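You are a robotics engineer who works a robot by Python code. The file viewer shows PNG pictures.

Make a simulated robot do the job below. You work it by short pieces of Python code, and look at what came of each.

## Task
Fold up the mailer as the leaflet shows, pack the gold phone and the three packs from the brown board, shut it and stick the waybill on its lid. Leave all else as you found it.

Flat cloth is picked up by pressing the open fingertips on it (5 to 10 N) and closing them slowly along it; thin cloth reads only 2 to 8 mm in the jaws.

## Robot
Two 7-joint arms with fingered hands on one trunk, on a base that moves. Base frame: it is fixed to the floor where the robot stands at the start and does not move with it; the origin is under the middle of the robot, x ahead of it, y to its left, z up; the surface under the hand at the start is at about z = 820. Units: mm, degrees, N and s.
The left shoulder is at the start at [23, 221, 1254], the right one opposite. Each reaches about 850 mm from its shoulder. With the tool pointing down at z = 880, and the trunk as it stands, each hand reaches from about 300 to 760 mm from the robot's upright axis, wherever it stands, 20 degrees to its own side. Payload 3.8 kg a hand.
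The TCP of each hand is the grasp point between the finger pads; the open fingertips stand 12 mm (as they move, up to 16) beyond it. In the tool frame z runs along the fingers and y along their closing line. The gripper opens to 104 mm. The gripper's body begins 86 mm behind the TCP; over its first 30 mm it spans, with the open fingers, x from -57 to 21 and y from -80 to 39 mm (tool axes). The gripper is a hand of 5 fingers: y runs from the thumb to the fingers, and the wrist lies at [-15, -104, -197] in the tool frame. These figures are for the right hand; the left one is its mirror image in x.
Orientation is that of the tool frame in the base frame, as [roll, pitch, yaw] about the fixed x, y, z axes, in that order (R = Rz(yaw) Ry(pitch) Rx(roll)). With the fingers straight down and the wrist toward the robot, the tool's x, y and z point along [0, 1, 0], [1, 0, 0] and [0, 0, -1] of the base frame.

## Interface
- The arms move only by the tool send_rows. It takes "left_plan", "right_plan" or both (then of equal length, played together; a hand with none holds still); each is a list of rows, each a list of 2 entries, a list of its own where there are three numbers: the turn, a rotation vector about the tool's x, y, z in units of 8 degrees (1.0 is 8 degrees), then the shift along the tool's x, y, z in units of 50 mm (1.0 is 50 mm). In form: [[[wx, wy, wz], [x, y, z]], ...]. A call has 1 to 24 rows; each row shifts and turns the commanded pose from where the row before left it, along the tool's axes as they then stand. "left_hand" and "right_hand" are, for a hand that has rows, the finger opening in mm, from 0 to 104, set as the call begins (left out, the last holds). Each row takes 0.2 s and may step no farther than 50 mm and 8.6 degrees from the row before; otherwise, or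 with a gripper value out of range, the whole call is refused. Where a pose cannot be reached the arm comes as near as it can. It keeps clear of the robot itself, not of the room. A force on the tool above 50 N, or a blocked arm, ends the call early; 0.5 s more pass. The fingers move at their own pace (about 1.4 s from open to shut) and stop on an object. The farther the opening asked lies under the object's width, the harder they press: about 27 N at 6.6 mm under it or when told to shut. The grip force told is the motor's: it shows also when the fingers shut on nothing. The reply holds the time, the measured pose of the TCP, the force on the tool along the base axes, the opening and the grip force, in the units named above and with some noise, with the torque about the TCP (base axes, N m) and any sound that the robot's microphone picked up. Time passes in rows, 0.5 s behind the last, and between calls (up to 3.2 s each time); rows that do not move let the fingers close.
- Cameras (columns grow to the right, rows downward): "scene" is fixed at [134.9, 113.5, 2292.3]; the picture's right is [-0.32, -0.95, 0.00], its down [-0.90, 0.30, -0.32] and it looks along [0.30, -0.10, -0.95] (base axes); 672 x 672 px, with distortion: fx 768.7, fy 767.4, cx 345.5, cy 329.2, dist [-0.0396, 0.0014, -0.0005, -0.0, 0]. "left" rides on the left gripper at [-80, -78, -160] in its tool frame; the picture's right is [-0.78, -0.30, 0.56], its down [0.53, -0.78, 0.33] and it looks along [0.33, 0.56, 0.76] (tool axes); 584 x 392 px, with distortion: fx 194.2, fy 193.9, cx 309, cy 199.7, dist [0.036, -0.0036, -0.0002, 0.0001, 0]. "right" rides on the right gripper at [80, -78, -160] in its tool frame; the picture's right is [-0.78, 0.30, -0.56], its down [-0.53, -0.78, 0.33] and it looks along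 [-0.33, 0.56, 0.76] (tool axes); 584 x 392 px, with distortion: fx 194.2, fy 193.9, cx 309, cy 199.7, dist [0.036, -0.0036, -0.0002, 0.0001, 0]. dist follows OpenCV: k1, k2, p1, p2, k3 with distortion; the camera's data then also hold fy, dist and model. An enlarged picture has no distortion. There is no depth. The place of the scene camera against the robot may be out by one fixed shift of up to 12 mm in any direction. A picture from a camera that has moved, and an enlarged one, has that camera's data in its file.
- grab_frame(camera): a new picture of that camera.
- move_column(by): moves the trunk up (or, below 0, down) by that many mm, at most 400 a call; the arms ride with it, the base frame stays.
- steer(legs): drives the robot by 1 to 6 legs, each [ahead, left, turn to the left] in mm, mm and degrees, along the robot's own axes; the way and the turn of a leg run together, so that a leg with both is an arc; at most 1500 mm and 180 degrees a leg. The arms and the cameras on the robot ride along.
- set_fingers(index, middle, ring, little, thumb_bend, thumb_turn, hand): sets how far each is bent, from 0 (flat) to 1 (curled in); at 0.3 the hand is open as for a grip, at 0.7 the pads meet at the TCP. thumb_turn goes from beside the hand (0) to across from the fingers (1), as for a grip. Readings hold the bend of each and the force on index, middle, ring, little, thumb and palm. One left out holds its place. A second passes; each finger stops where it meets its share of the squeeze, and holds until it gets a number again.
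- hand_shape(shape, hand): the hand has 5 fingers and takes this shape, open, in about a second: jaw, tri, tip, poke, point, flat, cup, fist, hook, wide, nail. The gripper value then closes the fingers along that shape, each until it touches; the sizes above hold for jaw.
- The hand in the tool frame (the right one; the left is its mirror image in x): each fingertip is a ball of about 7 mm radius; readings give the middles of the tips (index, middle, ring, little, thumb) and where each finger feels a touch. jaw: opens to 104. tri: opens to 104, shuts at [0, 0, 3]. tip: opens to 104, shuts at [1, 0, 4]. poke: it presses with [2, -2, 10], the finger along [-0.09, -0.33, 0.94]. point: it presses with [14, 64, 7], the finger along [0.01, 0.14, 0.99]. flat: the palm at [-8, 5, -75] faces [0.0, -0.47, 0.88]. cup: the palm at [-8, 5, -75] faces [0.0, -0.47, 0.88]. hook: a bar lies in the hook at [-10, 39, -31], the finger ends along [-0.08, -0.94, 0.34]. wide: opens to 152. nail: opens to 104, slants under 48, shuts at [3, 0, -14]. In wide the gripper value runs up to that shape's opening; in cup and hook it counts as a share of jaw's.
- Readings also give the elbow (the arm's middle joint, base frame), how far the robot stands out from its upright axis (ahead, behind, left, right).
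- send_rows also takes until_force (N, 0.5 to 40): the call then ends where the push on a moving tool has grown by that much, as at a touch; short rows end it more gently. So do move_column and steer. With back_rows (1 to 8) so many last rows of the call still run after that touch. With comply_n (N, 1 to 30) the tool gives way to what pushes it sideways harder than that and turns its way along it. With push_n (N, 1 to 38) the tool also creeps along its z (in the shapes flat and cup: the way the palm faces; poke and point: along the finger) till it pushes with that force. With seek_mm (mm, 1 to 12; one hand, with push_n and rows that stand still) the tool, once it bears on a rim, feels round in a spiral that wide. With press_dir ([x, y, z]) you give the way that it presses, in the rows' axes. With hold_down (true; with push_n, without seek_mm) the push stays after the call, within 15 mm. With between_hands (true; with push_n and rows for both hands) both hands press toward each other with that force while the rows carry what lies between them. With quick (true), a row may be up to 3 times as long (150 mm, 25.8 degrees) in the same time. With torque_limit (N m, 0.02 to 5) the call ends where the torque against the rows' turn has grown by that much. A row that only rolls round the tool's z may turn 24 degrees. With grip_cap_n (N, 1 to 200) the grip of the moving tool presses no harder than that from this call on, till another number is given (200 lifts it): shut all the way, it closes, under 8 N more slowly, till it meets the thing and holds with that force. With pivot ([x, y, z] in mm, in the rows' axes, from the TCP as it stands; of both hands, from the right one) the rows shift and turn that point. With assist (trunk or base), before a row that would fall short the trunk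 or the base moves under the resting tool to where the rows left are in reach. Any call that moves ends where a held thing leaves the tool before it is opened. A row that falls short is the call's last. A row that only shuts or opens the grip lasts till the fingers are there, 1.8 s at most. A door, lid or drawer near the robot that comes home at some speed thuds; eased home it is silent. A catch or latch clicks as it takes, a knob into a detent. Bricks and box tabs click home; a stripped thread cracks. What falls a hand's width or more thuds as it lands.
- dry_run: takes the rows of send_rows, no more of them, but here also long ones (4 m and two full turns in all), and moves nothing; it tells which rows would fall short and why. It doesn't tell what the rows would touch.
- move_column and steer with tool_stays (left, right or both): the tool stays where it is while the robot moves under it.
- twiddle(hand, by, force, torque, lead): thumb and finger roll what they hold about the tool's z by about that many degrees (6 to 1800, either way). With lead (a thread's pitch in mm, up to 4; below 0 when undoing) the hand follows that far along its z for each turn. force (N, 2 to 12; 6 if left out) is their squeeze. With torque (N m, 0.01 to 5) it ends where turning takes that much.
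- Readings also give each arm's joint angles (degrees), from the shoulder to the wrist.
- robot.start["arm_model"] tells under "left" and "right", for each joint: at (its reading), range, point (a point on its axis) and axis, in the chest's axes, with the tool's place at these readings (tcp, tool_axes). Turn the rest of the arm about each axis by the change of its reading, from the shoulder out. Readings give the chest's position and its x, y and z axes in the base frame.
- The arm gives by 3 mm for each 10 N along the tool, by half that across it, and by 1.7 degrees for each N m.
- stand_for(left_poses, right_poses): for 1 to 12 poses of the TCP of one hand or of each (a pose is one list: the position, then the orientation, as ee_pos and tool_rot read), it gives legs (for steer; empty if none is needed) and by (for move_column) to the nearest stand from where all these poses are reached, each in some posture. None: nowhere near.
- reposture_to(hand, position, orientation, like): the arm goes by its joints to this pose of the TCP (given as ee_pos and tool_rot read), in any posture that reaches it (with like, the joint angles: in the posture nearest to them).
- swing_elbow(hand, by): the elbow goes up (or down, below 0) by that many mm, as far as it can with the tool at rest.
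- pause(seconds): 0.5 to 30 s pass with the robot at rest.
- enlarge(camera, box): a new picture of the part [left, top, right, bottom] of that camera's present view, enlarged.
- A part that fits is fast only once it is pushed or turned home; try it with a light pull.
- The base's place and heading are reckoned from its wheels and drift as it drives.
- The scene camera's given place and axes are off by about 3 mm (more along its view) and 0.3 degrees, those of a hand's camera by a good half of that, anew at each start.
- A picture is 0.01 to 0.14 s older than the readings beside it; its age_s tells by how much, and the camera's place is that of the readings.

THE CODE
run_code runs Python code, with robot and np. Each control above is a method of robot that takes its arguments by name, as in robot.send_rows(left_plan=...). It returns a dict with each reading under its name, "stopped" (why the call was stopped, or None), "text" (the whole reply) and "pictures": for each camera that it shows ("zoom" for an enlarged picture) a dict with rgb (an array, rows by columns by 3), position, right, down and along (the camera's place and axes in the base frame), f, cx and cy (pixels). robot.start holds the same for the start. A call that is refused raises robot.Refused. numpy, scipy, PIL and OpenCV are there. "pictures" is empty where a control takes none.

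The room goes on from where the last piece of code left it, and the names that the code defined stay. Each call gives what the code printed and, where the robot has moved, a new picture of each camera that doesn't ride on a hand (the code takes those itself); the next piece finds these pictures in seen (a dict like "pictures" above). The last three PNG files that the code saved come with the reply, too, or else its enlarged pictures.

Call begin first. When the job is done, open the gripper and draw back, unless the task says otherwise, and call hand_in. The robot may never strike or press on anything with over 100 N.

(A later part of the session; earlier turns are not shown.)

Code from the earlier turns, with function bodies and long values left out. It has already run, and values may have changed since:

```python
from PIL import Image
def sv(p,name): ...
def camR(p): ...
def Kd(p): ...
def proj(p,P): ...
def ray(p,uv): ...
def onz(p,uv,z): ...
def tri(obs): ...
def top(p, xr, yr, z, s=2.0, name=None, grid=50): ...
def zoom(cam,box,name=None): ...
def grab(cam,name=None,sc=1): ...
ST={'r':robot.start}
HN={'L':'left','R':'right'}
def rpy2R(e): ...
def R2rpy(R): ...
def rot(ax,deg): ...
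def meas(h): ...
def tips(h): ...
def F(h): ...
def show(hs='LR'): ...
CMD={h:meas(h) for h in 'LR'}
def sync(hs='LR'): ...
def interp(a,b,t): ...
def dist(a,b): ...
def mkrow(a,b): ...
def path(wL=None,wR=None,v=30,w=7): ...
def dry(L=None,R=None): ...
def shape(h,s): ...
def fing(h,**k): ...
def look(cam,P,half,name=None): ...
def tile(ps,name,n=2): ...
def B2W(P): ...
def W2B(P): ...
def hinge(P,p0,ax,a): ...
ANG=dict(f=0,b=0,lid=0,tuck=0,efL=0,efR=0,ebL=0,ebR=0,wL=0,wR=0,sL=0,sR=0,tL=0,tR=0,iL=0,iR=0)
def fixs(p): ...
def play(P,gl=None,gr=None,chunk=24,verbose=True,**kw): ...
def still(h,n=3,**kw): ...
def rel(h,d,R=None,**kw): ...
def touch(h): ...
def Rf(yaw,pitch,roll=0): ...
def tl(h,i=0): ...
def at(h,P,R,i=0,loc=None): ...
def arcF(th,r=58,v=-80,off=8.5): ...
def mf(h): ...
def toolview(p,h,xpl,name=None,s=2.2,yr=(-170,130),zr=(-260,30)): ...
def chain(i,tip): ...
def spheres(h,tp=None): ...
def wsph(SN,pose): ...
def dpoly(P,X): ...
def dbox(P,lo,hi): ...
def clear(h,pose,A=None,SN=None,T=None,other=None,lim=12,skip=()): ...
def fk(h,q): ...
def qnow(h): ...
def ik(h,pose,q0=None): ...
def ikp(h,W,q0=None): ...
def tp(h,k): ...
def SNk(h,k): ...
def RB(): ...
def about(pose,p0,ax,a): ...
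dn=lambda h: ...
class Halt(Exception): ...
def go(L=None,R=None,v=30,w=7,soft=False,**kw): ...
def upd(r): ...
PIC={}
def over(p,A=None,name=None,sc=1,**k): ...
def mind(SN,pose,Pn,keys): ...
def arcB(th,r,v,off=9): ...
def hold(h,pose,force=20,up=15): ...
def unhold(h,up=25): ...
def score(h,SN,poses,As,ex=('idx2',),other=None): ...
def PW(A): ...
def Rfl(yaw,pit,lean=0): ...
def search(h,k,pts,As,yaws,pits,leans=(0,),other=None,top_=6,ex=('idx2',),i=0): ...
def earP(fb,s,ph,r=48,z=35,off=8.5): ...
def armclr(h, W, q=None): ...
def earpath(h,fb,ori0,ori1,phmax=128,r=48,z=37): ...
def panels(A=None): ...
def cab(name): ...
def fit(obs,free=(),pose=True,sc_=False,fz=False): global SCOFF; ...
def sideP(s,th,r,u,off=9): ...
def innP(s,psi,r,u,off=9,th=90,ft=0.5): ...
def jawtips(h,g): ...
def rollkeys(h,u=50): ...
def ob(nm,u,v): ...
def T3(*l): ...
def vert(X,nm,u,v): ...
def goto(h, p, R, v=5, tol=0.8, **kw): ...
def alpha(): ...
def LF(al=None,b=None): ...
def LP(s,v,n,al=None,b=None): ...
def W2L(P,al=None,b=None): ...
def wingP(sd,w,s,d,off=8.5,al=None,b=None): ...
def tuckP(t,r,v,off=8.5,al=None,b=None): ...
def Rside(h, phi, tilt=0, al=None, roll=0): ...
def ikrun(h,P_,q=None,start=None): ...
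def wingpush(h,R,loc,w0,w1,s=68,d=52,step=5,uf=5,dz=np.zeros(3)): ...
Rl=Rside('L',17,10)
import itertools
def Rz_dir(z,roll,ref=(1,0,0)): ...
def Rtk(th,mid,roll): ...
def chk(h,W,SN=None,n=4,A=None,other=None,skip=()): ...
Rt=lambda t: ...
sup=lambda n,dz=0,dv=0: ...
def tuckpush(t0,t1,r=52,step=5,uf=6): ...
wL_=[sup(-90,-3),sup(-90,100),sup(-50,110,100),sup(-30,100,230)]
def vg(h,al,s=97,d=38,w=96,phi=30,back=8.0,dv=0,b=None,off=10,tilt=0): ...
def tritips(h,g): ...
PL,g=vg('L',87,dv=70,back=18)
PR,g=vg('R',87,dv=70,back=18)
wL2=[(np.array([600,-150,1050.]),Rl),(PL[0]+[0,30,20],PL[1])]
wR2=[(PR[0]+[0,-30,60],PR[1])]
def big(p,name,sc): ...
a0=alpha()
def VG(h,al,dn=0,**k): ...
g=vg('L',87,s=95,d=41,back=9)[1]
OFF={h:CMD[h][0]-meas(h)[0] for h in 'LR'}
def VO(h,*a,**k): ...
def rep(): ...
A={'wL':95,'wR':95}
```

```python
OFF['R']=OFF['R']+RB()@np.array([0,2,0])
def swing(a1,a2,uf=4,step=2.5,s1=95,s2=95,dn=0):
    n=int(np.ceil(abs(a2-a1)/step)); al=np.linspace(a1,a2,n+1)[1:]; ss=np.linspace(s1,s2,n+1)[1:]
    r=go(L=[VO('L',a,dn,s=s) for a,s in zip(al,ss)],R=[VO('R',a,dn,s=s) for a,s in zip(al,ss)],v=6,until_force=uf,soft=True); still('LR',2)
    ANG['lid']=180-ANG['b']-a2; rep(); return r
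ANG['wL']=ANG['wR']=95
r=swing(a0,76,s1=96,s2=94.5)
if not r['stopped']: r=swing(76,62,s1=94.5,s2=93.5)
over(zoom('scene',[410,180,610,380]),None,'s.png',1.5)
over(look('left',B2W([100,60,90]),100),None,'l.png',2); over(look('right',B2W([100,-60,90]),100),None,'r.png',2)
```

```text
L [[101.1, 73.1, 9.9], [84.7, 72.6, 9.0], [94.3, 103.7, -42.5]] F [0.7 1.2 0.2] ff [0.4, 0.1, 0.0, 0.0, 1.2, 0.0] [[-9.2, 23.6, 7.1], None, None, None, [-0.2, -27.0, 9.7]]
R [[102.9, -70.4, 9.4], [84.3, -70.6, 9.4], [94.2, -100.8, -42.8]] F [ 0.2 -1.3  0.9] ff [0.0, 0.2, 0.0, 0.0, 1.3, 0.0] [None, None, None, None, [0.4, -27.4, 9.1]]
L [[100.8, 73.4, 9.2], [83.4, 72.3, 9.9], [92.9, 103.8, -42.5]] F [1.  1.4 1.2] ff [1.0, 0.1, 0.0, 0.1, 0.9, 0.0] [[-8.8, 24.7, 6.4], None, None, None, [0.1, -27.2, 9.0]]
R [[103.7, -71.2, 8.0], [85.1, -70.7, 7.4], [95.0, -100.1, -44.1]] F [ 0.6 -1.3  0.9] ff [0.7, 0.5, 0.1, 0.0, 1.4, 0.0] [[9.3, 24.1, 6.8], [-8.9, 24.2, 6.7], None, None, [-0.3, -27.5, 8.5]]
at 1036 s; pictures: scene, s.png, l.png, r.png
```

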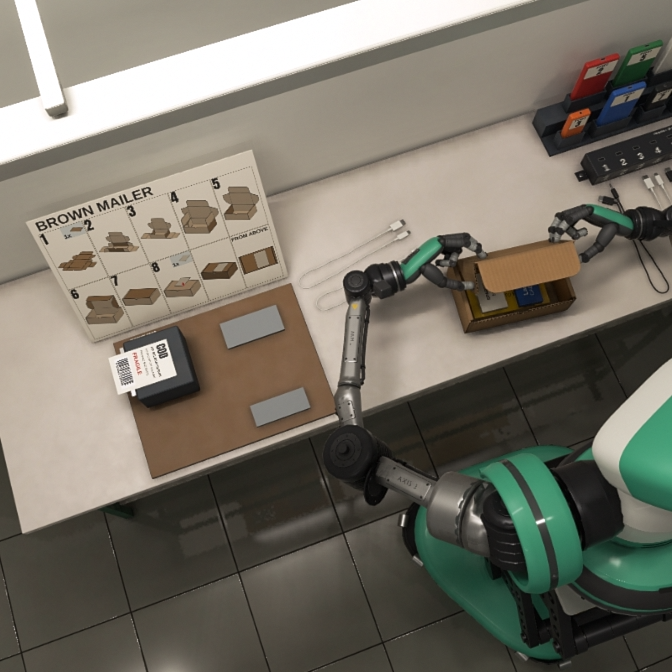

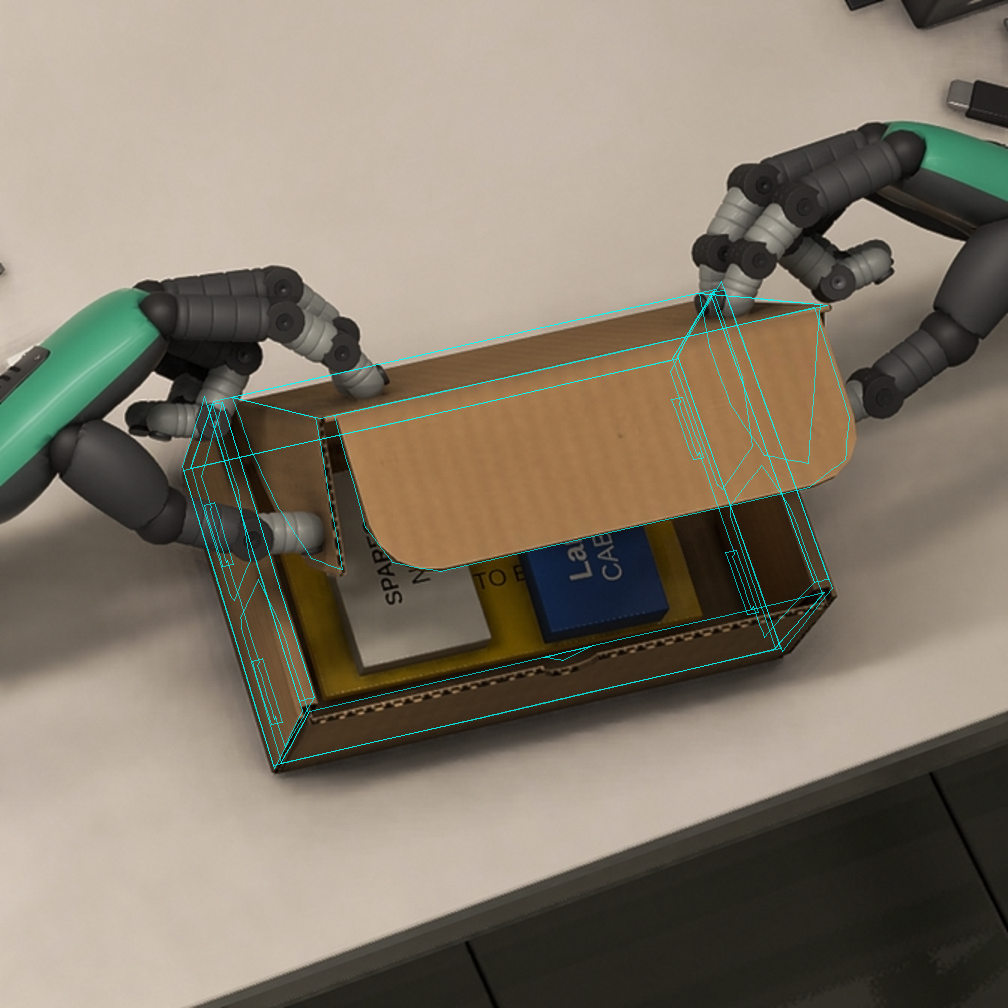

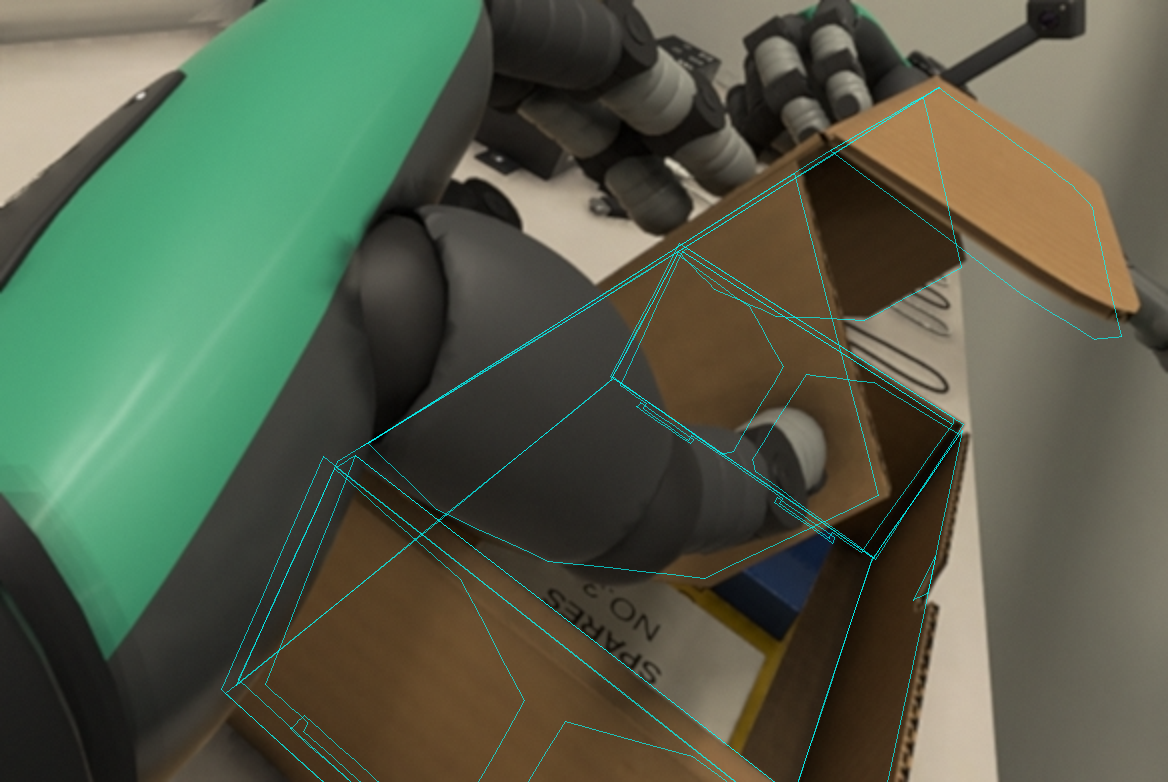

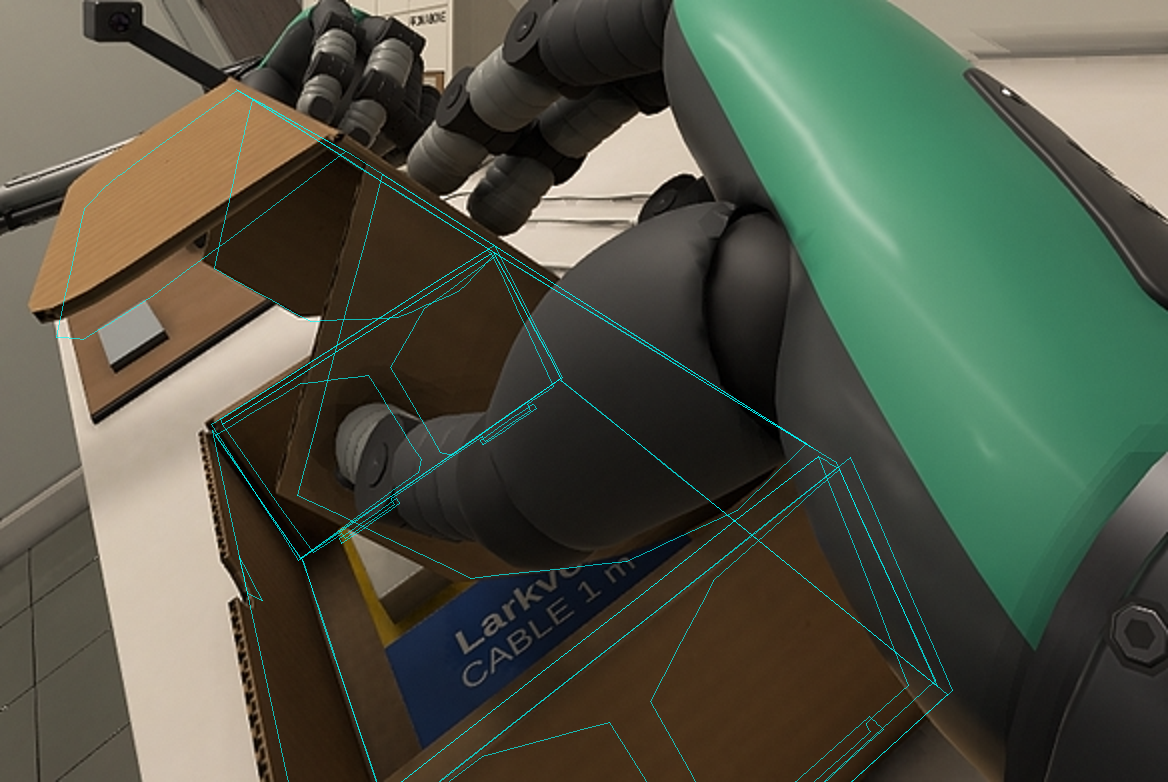

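```python
r=swing(62,49,s1=93.5,s2=93)
if not r['stopped']: r=swing(49,38,s1=93,s2=93)
over(zoom('scene',[410,180,610,380]),None,'s.png',1.5)
over(look('left',B2W([80,60,80]),100),None,'l.png',2); over(look('right',B2W([80,-60,80]),100),None,'r.png',2)
print(W2B(tips('L')[4]),W2B(tips('R')[4]))
```

```text
L [[102.2, 72.9, 7.6], [84.1, 71.7, 7.4], [93.2, 100.9, -40.3]] F [0.6 1.1 1.1] ff [0.5, 0.3, 0.1, 0.1, 1.1, 0.0] [[-9.4, 22.2, 7.0], [9.4, 21.9, 7.3], None, None, [-0.6, -24.3, 7.8]]
R [[103.6, -71.2, 8.6], [84.3, -70.9, 7.9], [93.4, -102.0, -42.4]] F [-0.1 -0.8  0.2] ff [0.3, 0.1, 0.1, 0.0, 0.8, 0.0] [None, None, None, None, [-0.4, -27.1, 8.6]]
L [[103.5, 74.1, 8.6], [85.4, 72.9, 8.5], [94.5, 102.9, -40.6]] F [1.5 0.9 1.7] ff [0.8, 0.6, 0.1, 0.0, 1.1, 0.1] [[-8.3, 24.1, 7.4], [8.7, 21.9, 7.2], None, None, [0.4, -24.9, 8.6]]
R [[101.5, -70.7, 10.4], [84.3, -69.9, 8.8], [93.6, -101.3, -41.3]] F [ 0.  -1.2  0.3] ff [0.2, 0.3, 0.0, 0.1, 1.0, 0.0] [None, None, None, None, [-0.3, -25.8, 8.8]]
[ 32.3 102.9  96.2] [  32.6 -101.3   95.1]
at 1040 s; pictures: scene, s.png, l.png, r.png
```

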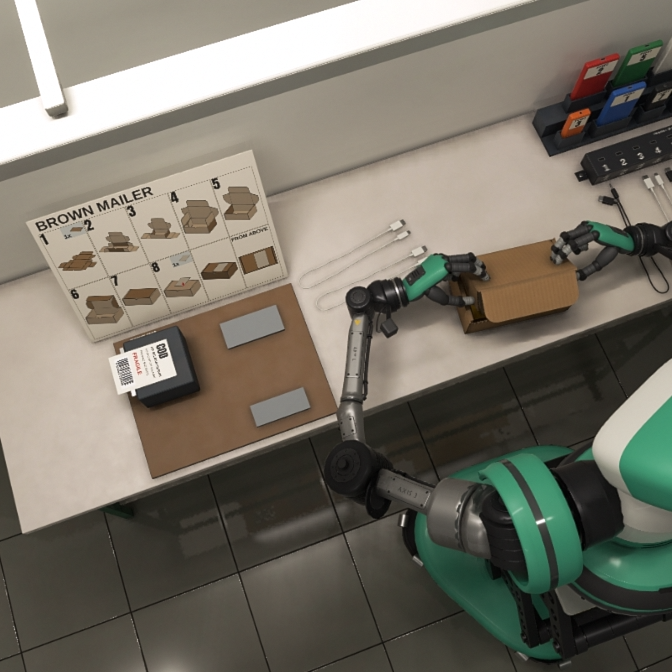

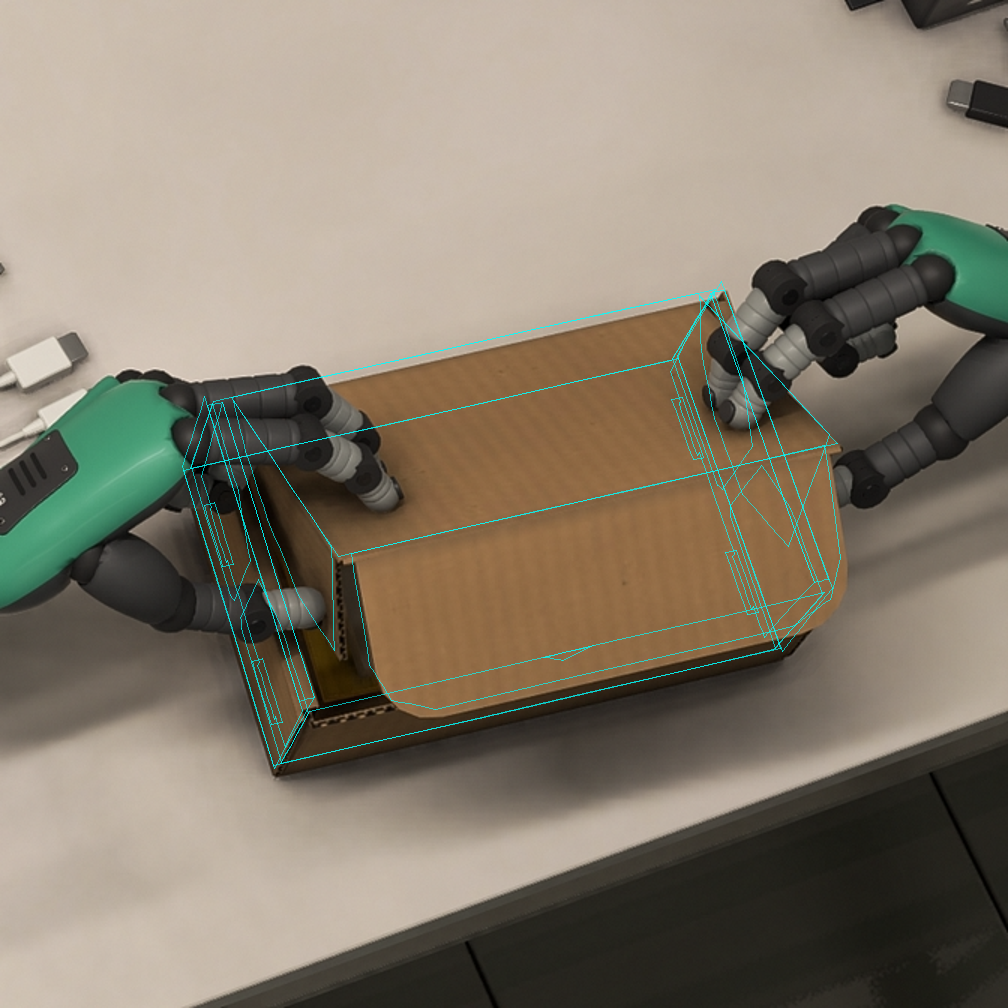

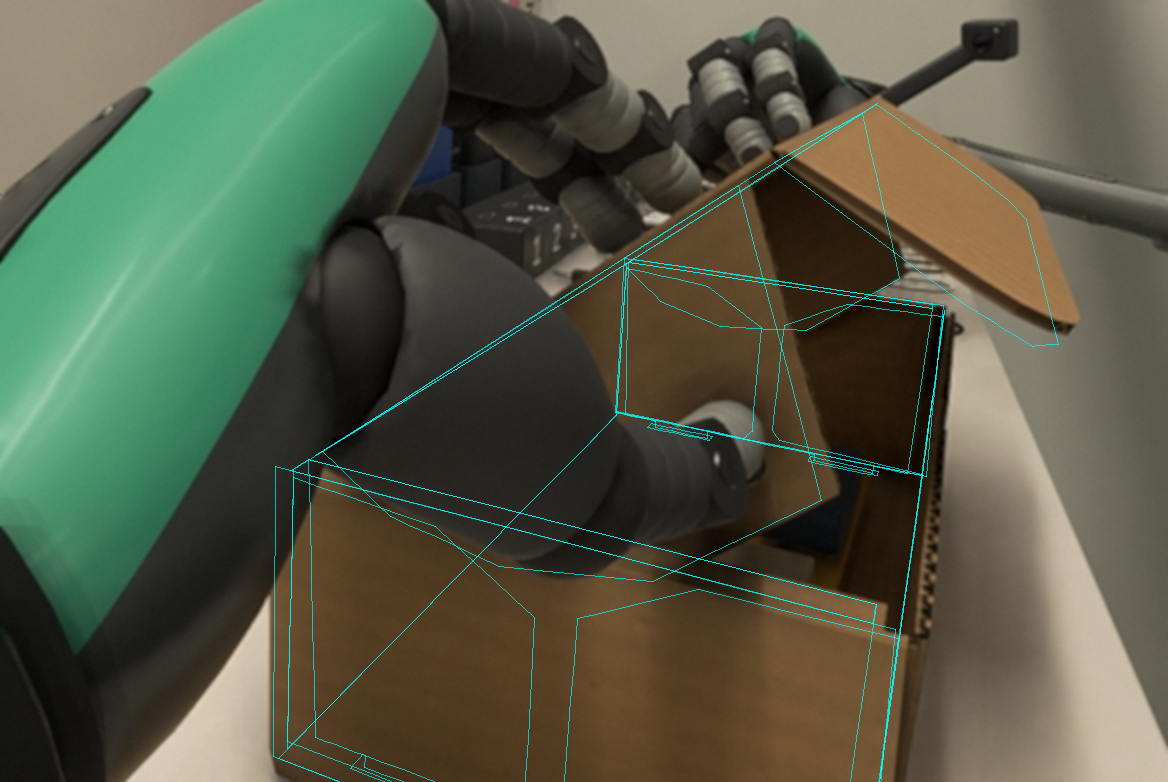

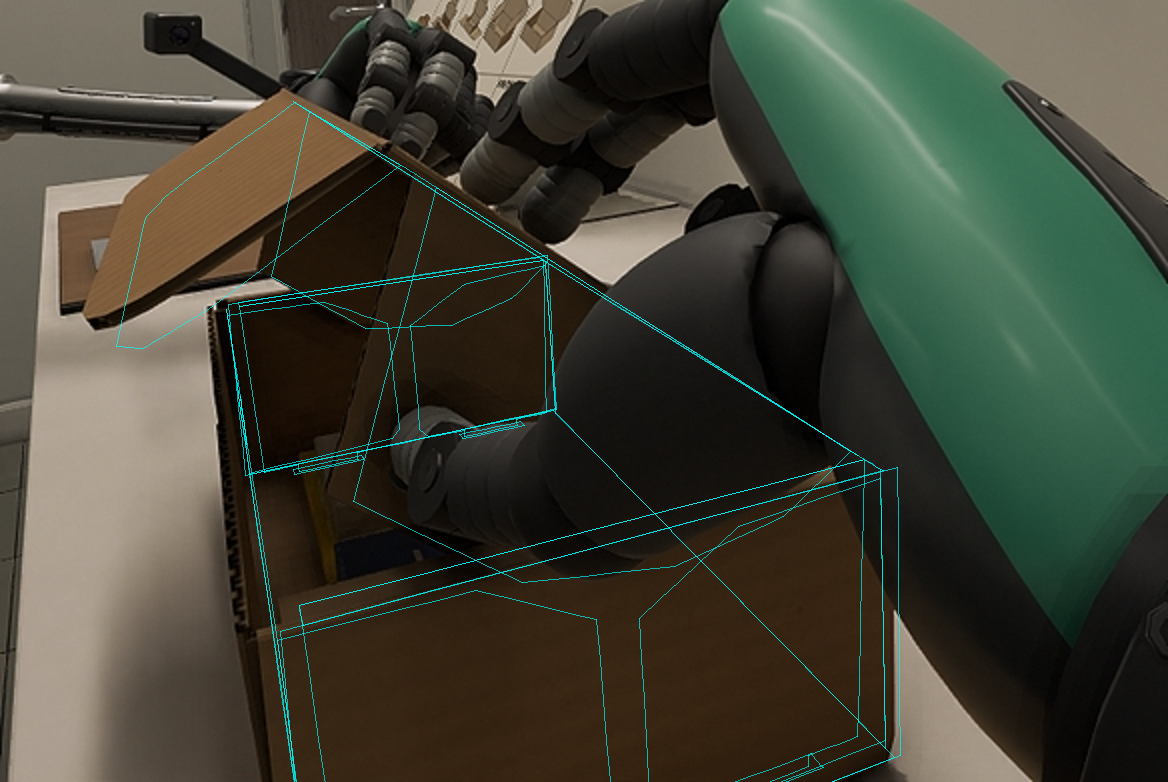

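```python
r=swing(38,35,s1=93,s2=93)
H,es,en=LF(); pR,RR=CMD['R']
go(R=[(pR+RB()@(en*5+np.array([0,-10,0])),RR),(pR+RB()@(en*14+np.array([0,-70,10])),RR)],v=5,until_force=3,soft=True); still('LR',2); rep()
big(zoom('scene',[410,180,610,380]),'s',1.5)
big(look('right',B2W([60,-60,80]),130),'r',2)
```

```text
L [[102.4, 73.0, 8.6], [84.3, 71.8, 8.4], [93.6, 102.0, -40.6]] F [0.2 0.6 1.9] ff [0.8, 0.6, 0.0, 0.0, 0.9, 0.1] [[-8.8, 23.3, 7.5], [9.2, 22.0, 7.5], None, None, [-0.1, -25.3, 9.7]]
R [[102.0, -70.4, 9.3], [84.8, -69.6, 7.8], [94.0, -100.7, -42.5]] F [-0.1 -1.   0.4] ff [0.2, 0.2, 0.1, 0.0, 1.2, 0.1] [None, None, None, None, [-0.7, -27.4, 8.6]]
L [[102.3, 73.1, 8.5], [84.2, 71.8, 8.4], [93.4, 102.1, -40.6]] F [0.3 0.7 1.9] ff [0.9, 0.8, 0.0, 0.0, 1.0, 0.0] [[-9.7, 23.2, 7.4], [8.9, 22.2, 7.6], None, None, [-0.5, -25.1, 8.9]]
R [[108.6, -140.8, 32.3], [91.4, -140.0, 30.8], [100.5, -171.1, -19.5]] F [ 0.1  0.3 -0. ] ff [0.0, 0.1, 0.0, 0.0, 0.0, 0.1] None
at 1046 s; pictures: scene, s.png, r.png
```

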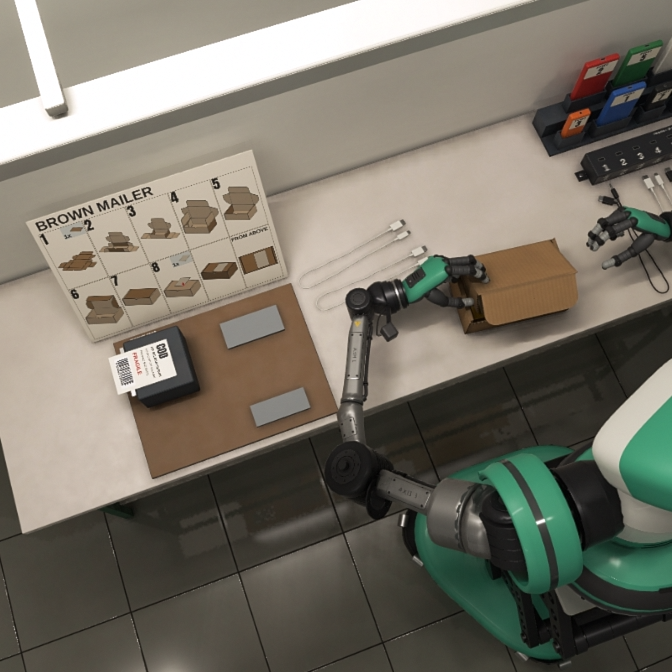

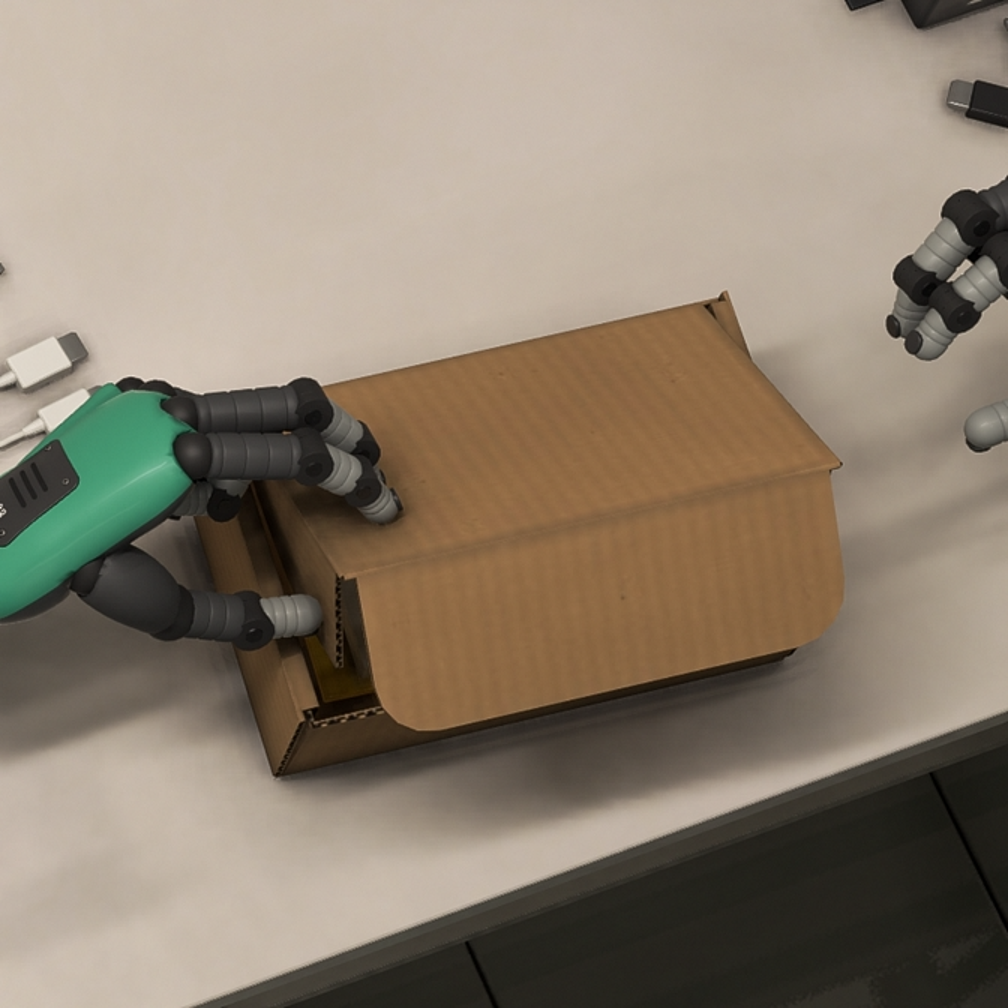

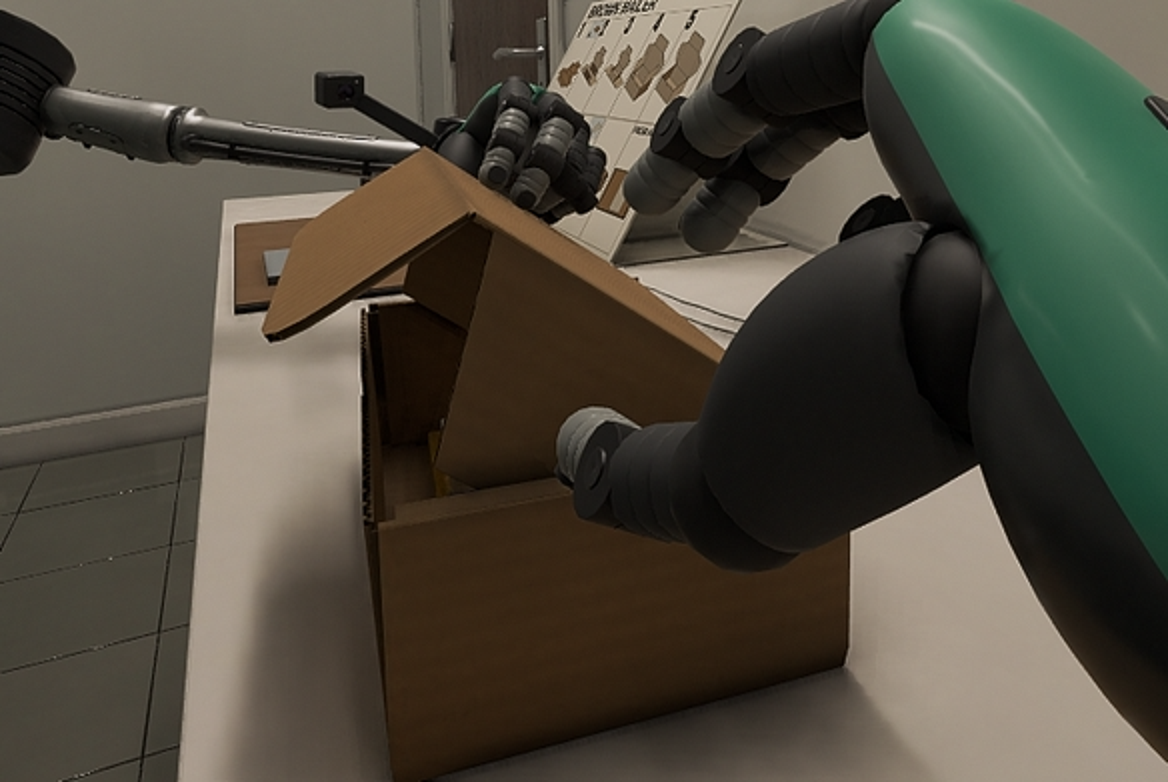

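```python
fit({'s':[('wL',4,339,666),('lid',1,340,577),('lid',2,840,465),('f',1,310,724),('sL',0,277,777),('base',3,787,659),('sR',2,726,292),('lid',3,702,306),('tuck',0,358,578),('tuck',7,829,470)],
     'r':[('wR',4,436,470),('wR',5,491,229),('f',1,364,307),('f',2,366,527),('lid',1,422,147),('lid',2,473,213),('tuck',4,271,339),('sR',3,846,664)]},free=('b','lid','tuck','wR','f'))
print(alpha())
over(PIC['r'][0],None,'r.png',2)
def TG(al,ta,r=43,v=-12,g=58,phi=45,dn=0,off=8.0,yaw=0):
    H,es,en=LF(al); f=np.radians(phi); y=-es*np.sin(f)+en*np.cos(f); z=-es*np.cos(f)-en*np.sin(f)
    R=RB()@np.c_[np.cross(y,z),y,z]
    return (tuckP(ta,r,v,off,al)+RB()@en*dn-R@np.array([0,-(g/2+7.5),3.2]),R)
al=alpha()
for g,phi in ((58,45),(66,50)):
  SN=spheres('R',tritips('R',g))
  for a,ta in ((al,66),(al,80),(al,95),(al,108),(24,108)):
    ps=TG(a,ta,g=g,phi=phi); T=ps[0]+tritips('R',g)@ps[1].T
    print(g,phi,round(a),ta,W2L(T,a)[[0,4]].tolist(),clear('R',ps,A={'lid':180-ANG['b']-a,'tuck':ta},SN=SN,other=wsph(spheres('L'),meas('L')),lim=12))
W=[(CMD['R'][0]+[-30,0,70],CMD['R'][1]),(TG(al,66)[0]+[-20,-60,60],TG(al,66)[1]),(TG(al,66)[0]+[-5,0,30],TG(al,66)[1]),TG(al,66),TG(al,108),TG(24,108)]
print(dry(R=W),ikrun('R',W))
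```

```text
o [ 513.5 -387.8  822.5] yaw -4.89 SCOFF [  3. -13.   0.] {'b': 92.7, 'lid': 49.8, 'tuck': 71.4, 'wR': 82.7, 'f': 87.4} res [1.1 0.8 1.1 0.7 0.7 1.6 1.  1.2 2.2 1.7 1.8 0.6 3.2 0.9 1.2 0.9 1.1 1.7]
37.513671611768416
58 45 38 66 [[102.3, -3.5, 14.5], [153.9, -12.0, -35.7]] tuck:-0.8(thb2) lid:6.3(idx2)
58 45 38 80 [[92.8, -3.5, 9.5], [144.4, -12.0, -40.7]] tuck:-0.9(thb2) lid:1.3(idx2)
58 45 38 95 [[81.7, -3.5, 7.0], [133.3, -12.0, -43.3]] lid:-1.2(idx2) tuck:-0.9(thb2)
58 45 38 108 [[71.8, -3.5, 7.1], [123.4, -12.0, -43.1]] lid:-1.1(idx2) tuck:-1.0(thb2)
58 45 24 108 [[71.8, -3.5, 7.1], [123.4, -12.0, -43.1]] lid:-1.1(idx2) tuck:-1.0(thb2) f:2.0(thb2)
66 50 38 66 [[91.9, -3.5, 14.9], [153.9, -12.0, -35.8]] tuck:-0.8(thb2) lid:6.7(idx2)
66 50 38 80 [[82.5, -3.5, 9.9], [144.4, -12.0, -40.7]] tuck:-0.9(thb2) lid:1.7(idx2)
66 50 38 95 [[71.3, -3.5, 7.4], [133.3, -12.0, -43.3]] tuck:-1.0(thb2) lid:-0.8(idx2)
66 50 38 108 [[61.4, -3.5, 7.5], [123.4, -12.0, -43.1]] tuck:-1.0(thb2) lid:-0.7(idx2)
66 50 24 108 [[61.4, -3.5, 7.5], [123.4, -12.0, -43.1]] tuck:-1.0(thb2) lid:-0.7(idx2) f:2.0(thb2)
every row is in reach
right fingertips at the last pose, as now bent (base frame): [[574.0, -397.0, 927.0], [571.0, -413.0, 926.0], [515.0, -425.0, 968.0], [511.0, -436.0, 975.0], [517.0, -400.0, 906.0]] (np.float64(0.020079280451990447), [[18, 32, 6, 99, 125, -80, -34], [81, 43, -65, 137, 45, -107, 81], [92, 33, -82, 129, 45, -102, 92], [89, 34, -85, 128, 40, -99, 93], [88, 34, -88, 124, 37, -95, 92], [85, 33, -98, 129, 16, -98, 101]])
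at 1046 s; pictures: scene, r.png
```

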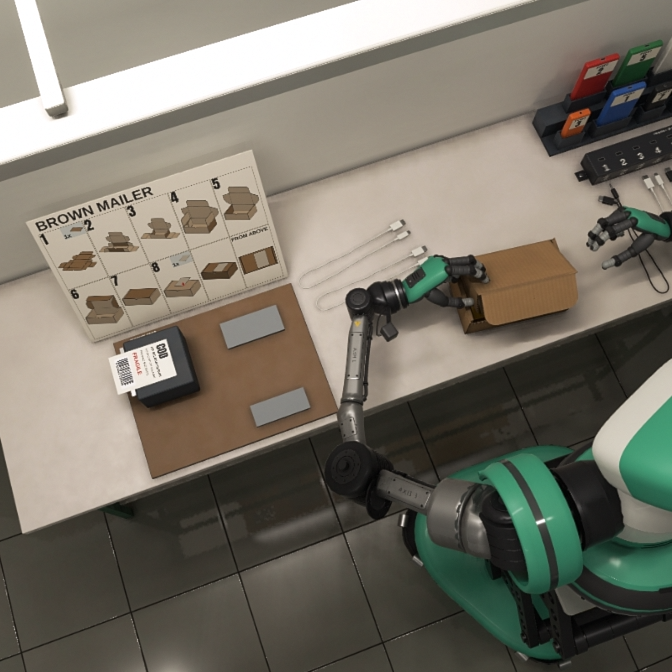

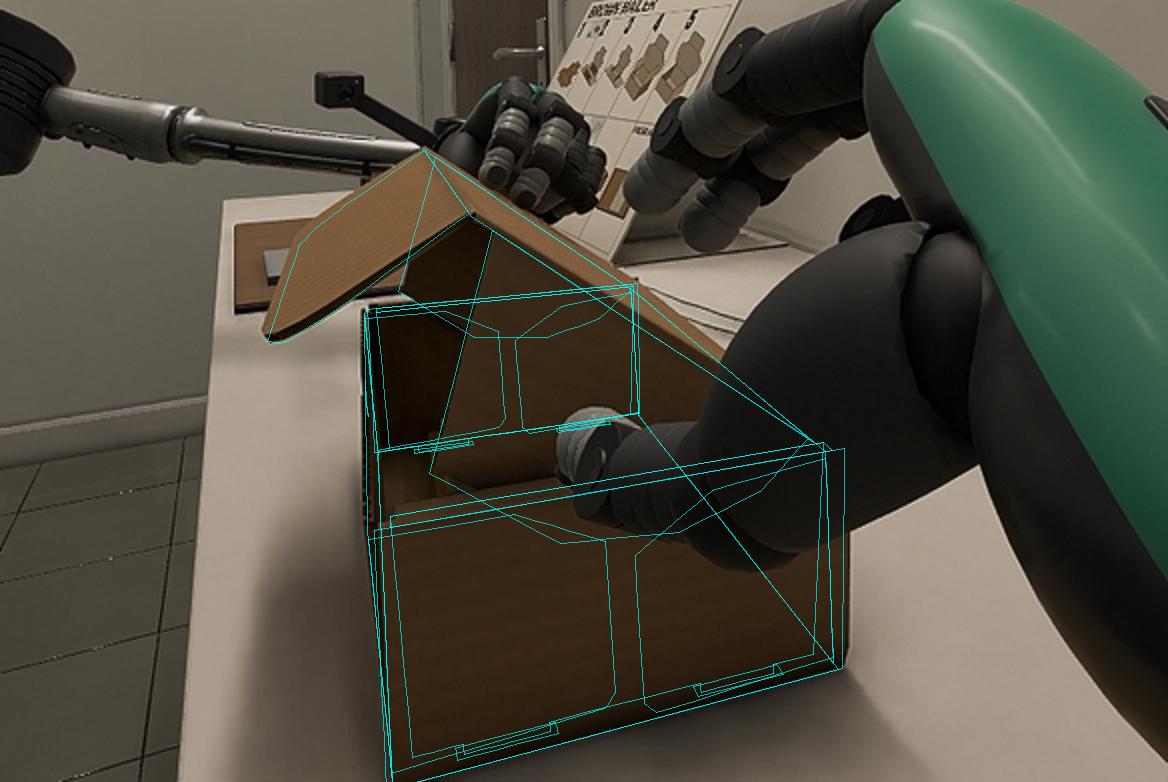

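```python
pL=CMD['L']
upd(robot.move_column(by=70,tool_stays='both')); sync(); show(); rep()
al=36.5
W=[(CMD['R'][0]+[-30,0,70],CMD['R'][1]),(TG(al,70)[0]+[-20,-70,70],TG(al,70)[1]),(TG(al,70)[0]+[-5,0,25],TG(al,70)[1])]
print(dry(R=W),chk('R',W,other=wsph(spheres('L'),meas('L')),SN=spheres('R',tritips('R',58))))
go(R=W,gr=58,v=25,w=6); still('R',2); OFF['R']=CMD['R'][0]-meas('R')[0]; print(OFF)
def TO(*a,**k):
    p,R=TG(*a,**k); return (p+OFF['R'],R)
go(R=[TO(al,64),TO(al,72),TO(al,80)],v=4,until_force=3.5,soft=True); still('LR',2); rep(); show()
over(zoom('scene',[410,180,610,380]),{'tuck':80},'s.png',1.5)
over(look('left',B2W([40,0,100]),100),{'tuck':80},'l.png',2)
```

```text
L p [ 571.4 -302.5  934.2] rpy [120.   35.2  -4.8] F [0.2 0.6 1.5] gap 41.8 ff [0.8, 0.6, 0.0, 0.0, 0.9, 0.0] q [45, 32, -54, 54, -26, 78, 106]
R p [ 557.4 -551.5  955.2] rpy [119.5 -35.  175.5] F [-0.3  0.7 -0.1] gap 43.2 ff [0.1, 0.0, 0.1, 0.0, 0.0, 0.1] q [23, 26, -3, 67, 122, -88, -58]
L [[98.0, 73.1, 7.2], [79.9, 71.9, 7.8], [87.0, 102.1, -41.6]] F [0.3 0.7 1.9] ff [0.8, 0.6, 0.0, 0.0, 0.9, 0.0] [[-9.2, 22.2, 6.7], [9.7, 22.1, 7.3], None, None, [-0.3, -24.5, 9.8]]
R [[103.7, -141.5, 30.5], [86.4, -140.7, 29.8], [93.2, -171.8, -20.9]] F [ 0.1  0.3 -0. ] ff [0.1, 0.0, 0.1, 0.0, 0.0, 0.1] None
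every row is in reach
right fingertips at the last pose, as now bent (base frame): [[559.0, -396.0, 987.0], [557.0, -413.0, 987.0], [512.0, -425.0, 1040.0], [509.0, -436.0, 1047.0], [499.0, -399.0, 979.0]] []
{'L': array([0.6, 0.6, 0.4]), 'R': array([-0.8, -0.7,  0.3])}
L [[98.1, 73.3, 7.5], [80.0, 72.1, 8.1], [87.1, 102.3, -41.3]] F [0.5 1.2 0.2] ff [0.3, 0.2, 0.0, 0.1, 1.0, 0.1] [[-8.9, 21.3, 7.9], None, None, None, [-0.4, -24.9, 8.9]]
R [[94.5, -4.3, 8.3], [94.1, -21.4, 8.3], [145.8, -13.0, -44.1]] F [-0.3  0.5  1.4] ff [0.0, 0.0, 0.1, 0.0, 1.3, 0.0] [None, None, None, None, [-0.1, -34.7, 8.4]]
L p [ 571.5 -302.3  934.5] rpy [120.   35.2  -4.9] F [0.2 0.8 0.7] gap 41.6 ff [0.3, 0.2, 0.0, 0.1, 1.0, 0.1] q [45, 32, -54, 54, -26, 78, 106]
R p [ 536.  -402.3  955.1] rpy [171.8   0.3  85.2] F [-1.   0.6  1.2] gap 58.4 ff [0.0, 0.0, 0.1, 0.0, 1.3, 0.0] q [36, 22, -54, 122, 0, -99, 60]
at 1057 s; pictures: scene, s.png, l.png
```

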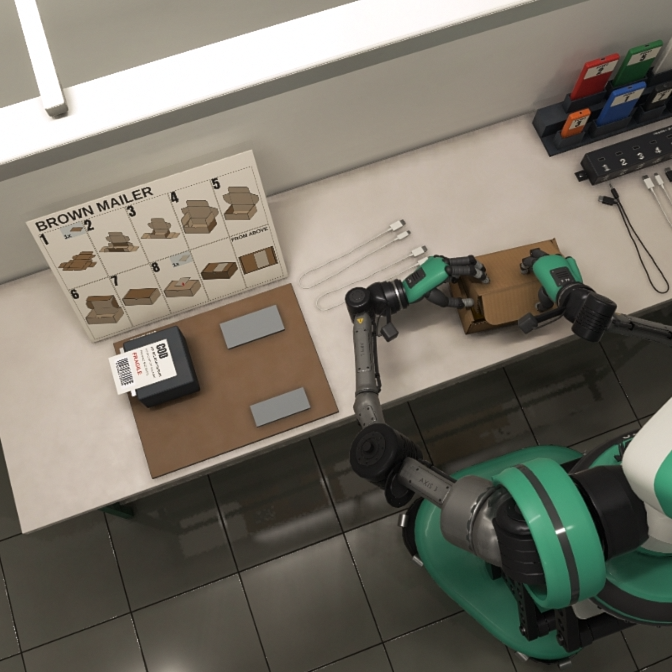

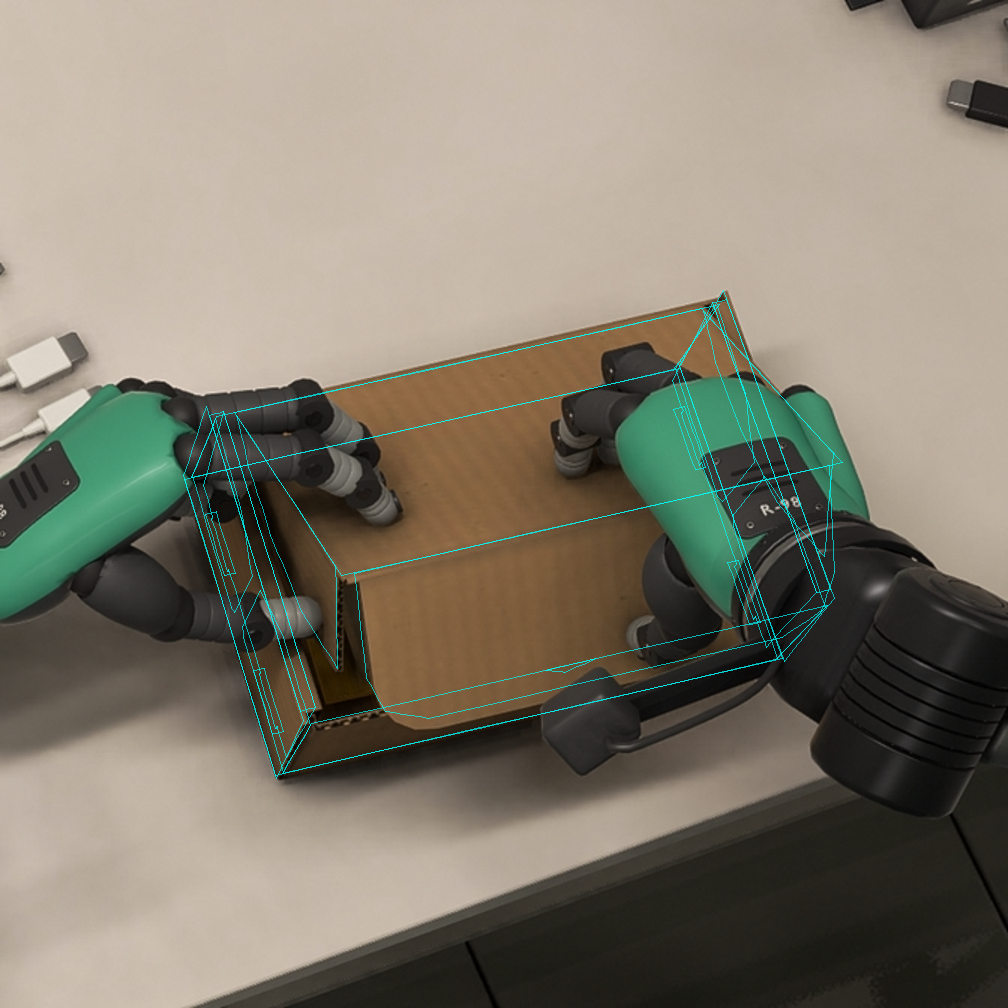

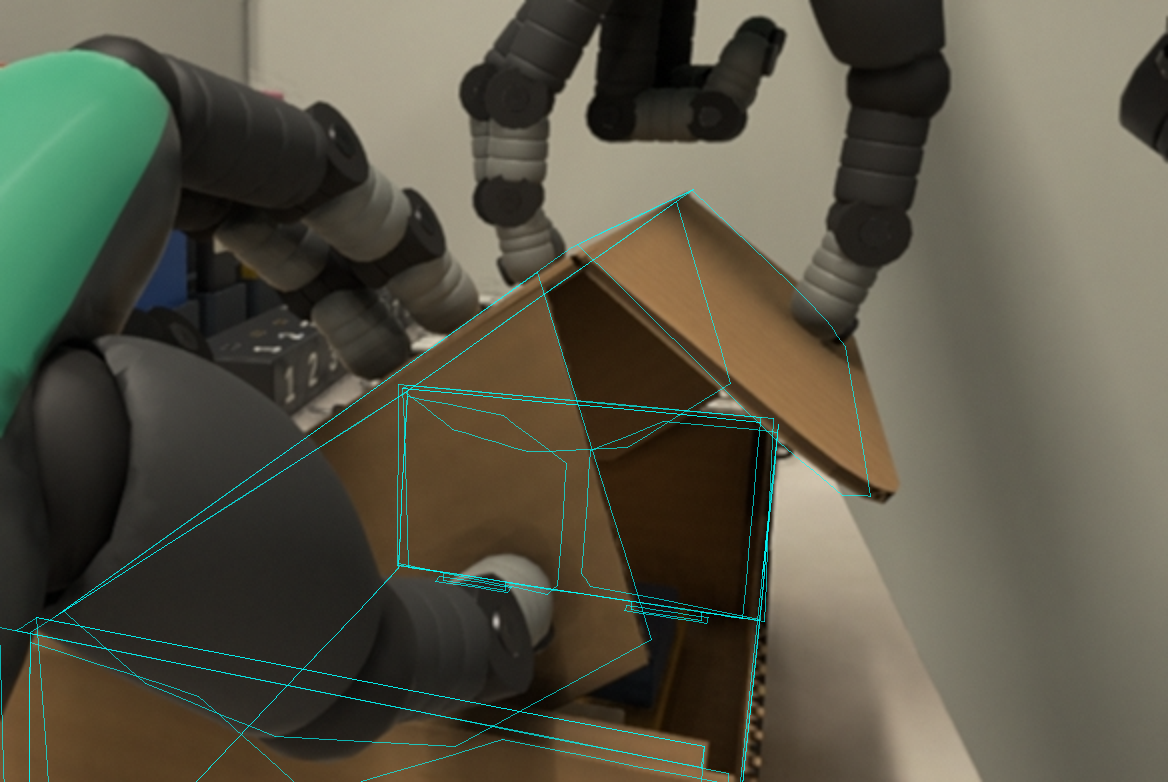

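```python
H,es,en=LF(); pL,RL=CMD['L']
go(L=[(pL+RB()@(en*4+np.array([0,10,0])),RL),(pL+RB()@(en*14+np.array([0,75,10])),RL)],v=5,until_force=3,soft=True); still('LR',2); rep()
SR=spheres('R'); oth=[wsph(SR,TO(a,t)) for a,t in ((al,80),(al,108),(24,108),(5,108))]
oth=(np.vstack([o[0] for o in oth]),sum([o[1] for o in oth],[]))
SN=SNk('L','poke'); l=tp('L','poke')[0]; res=[]; A1=[PW({})]
for yaw,pit,lean in itertools.product((-120,-105,-90,-75),(10,25,40,55),(-30,-15,0,15)):
    R=RB()@rot('y',-lean)@Rf(yaw,pit); ps=at('L',B2W([140,-5,50]),R,loc=l)
    res.append((min(score('L',SN,[ps],A1,('idx2','idx1'),oth),12),yaw,pit,lean,ps))
res.sort(key=lambda x:-x[0])
for s,yaw,pit,lean,ps in res[:24]:
    em,qs=ikrun('L',[ps]); print('%.1f'%s,yaw,pit,lean,'err %.1f'%em,qs[0],clear('L',ps,SN=SN,other=oth,lim=20))
```

```text
L [[103.5, 148.4, 30.4], [86.0, 148.3, 30.4], [92.3, 177.9, -19.8]] F [-0.2  0.2 -0.5] ff [0.1, 0.0, 0.1, 0.0, 0.1, 0.0] None
R [[93.8, -5.0, 8.4], [94.0, -21.6, 8.4], [145.5, -13.3, -42.7]] F [-0.2  0.3  1.5] ff [0.0, 0.0, 0.1, 0.0, 1.2, 0.1] [None, None, None, None, [-0.2, -33.9, 8.3]]
12.0 -120 10 -30 err 87.4 [75, -5, -80, 11, -53, 90, 83] b:1.7(idx2) lid:9.1(idx1)
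12.0 -120 10 -15 err 58.3 [76, -6, -83, 11, -55, 87, 74] b:1.7(idx2) lid:4.6(idx1)
12.0 -120 25 -30 err 94.4 [71, -1, -75, 11, -45, 90, 84] b:1.7(idx2) lid:10.8(idx2)
12.0 -120 25 -15 err 70.8 [73, -3, -77, 11, -48, 89, 73] b:1.7(idx2) lid:6.9(idx1)
12.0 -120 25 0 err 45.1 [74, -3, -79, 11, -50, 87, 63] b:1.7(idx2) lid:2.4(idx1)
12.0 -120 40 -30 err 100.0 [66, 1, -71, 11, -35, 90, 86] b:1.7(idx2) lid:12.3(idx2) plugW:19.9(wrist)
12.0 -120 40 -15 err 83.5 [69, 0, -72, 11, -40, 90, 73] b:1.7(idx2) lid:9.1(idx1)
12.0 -120 40 0 err 63.8 [70, -1, -74, 11, -43, 90, 61] b:1.7(idx2) lid:4.8(idx1)
12.0 -120 55 0 err 83.2 [66, 1, -70, 11, -35, 92, 61] b:1.7(idx2) lid:7.4(idx1)
12.0 -105 10 -30 err 66.0 [75, -4, -80, 11, -53, 85, 94] b:1.7(idx2) lid:9.7(idx2)
12.0 -105 10 -15 err 37.7 [75, -5, -80, 11, -56, 82, 85] b:1.7(idx2) lid:5.3(idx1)
12.0 -105 25 -30 err 66.3 [70, -1, -72, 11, -47, 85, 93] b:1.7(idx2) lid:10.5(idx2)
12.0 -90 10 -30 err 44.2 [74, -4, -78, 11, -56, 80, 105] b:1.7(idx2) lid:10.2(idx2)
11.6 -120 10 0 err 27.9 [77, -7, -83, 11, -58, 84, 67] b:-0.5(idx1) lid:-0.5(idx1)
11.0 -120 55 15 err 67.3 [68, 1, -72, 11, -38, 92, 48] b:1.7(idx2) lid:2.3(idx1)
10.8 -105 25 -15 err 44.0 [71, -2, -74, 11, -47, 83, 81] b:1.7(idx2) lid:6.4(idx1)
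10.7 -105 40 -30 err 67.2 [66, 1, -68, 11, -37, 84, 91] b:1.7(idx2) lid:11.3(idx2)
9.9 -120 40 15 err 42.0 [71, -1, -75, 11, -45, 89, 50] b:-0.7(idx1) lid:-0.7(idx1)
9.0 -105 40 -15 err 52.2 [67, 1, -69, 11, -39, 84, 78] b:1.7(idx2) lid:7.5(idx1)
8.0 -75 10 -30 err 22.8 [75, -5, -79, 11, -58, 75, 117] b:1.7(idx2) lid:8.0(thb1)
7.6 -90 25 -30 err 37.9 [70, -1, -72, 11, -48, 79, 101] b:1.7(idx2) lid:7.8(thb1)
7.3 -120 25 15 err 18.1 [74, -4, -78, 11, -53, 85, 54] b:-3.5(idx1) lid:-3.5(idx1)
6.6 -105 40 0 err 35.5 [68, 0, -69, 11, -41, 84, 65] b:1.7(idx2) lid:2.9(idx1)
6.5 -105 55 0 err 53.0 [64, 2, -69, 11, -29, 87, 62] b:1.7(idx2) lid:4.1(idx1) sL:19.9(thb0) tL:19.9(thb0) iL:19.9(thb0)
at 1061 s; pictures: scene
```

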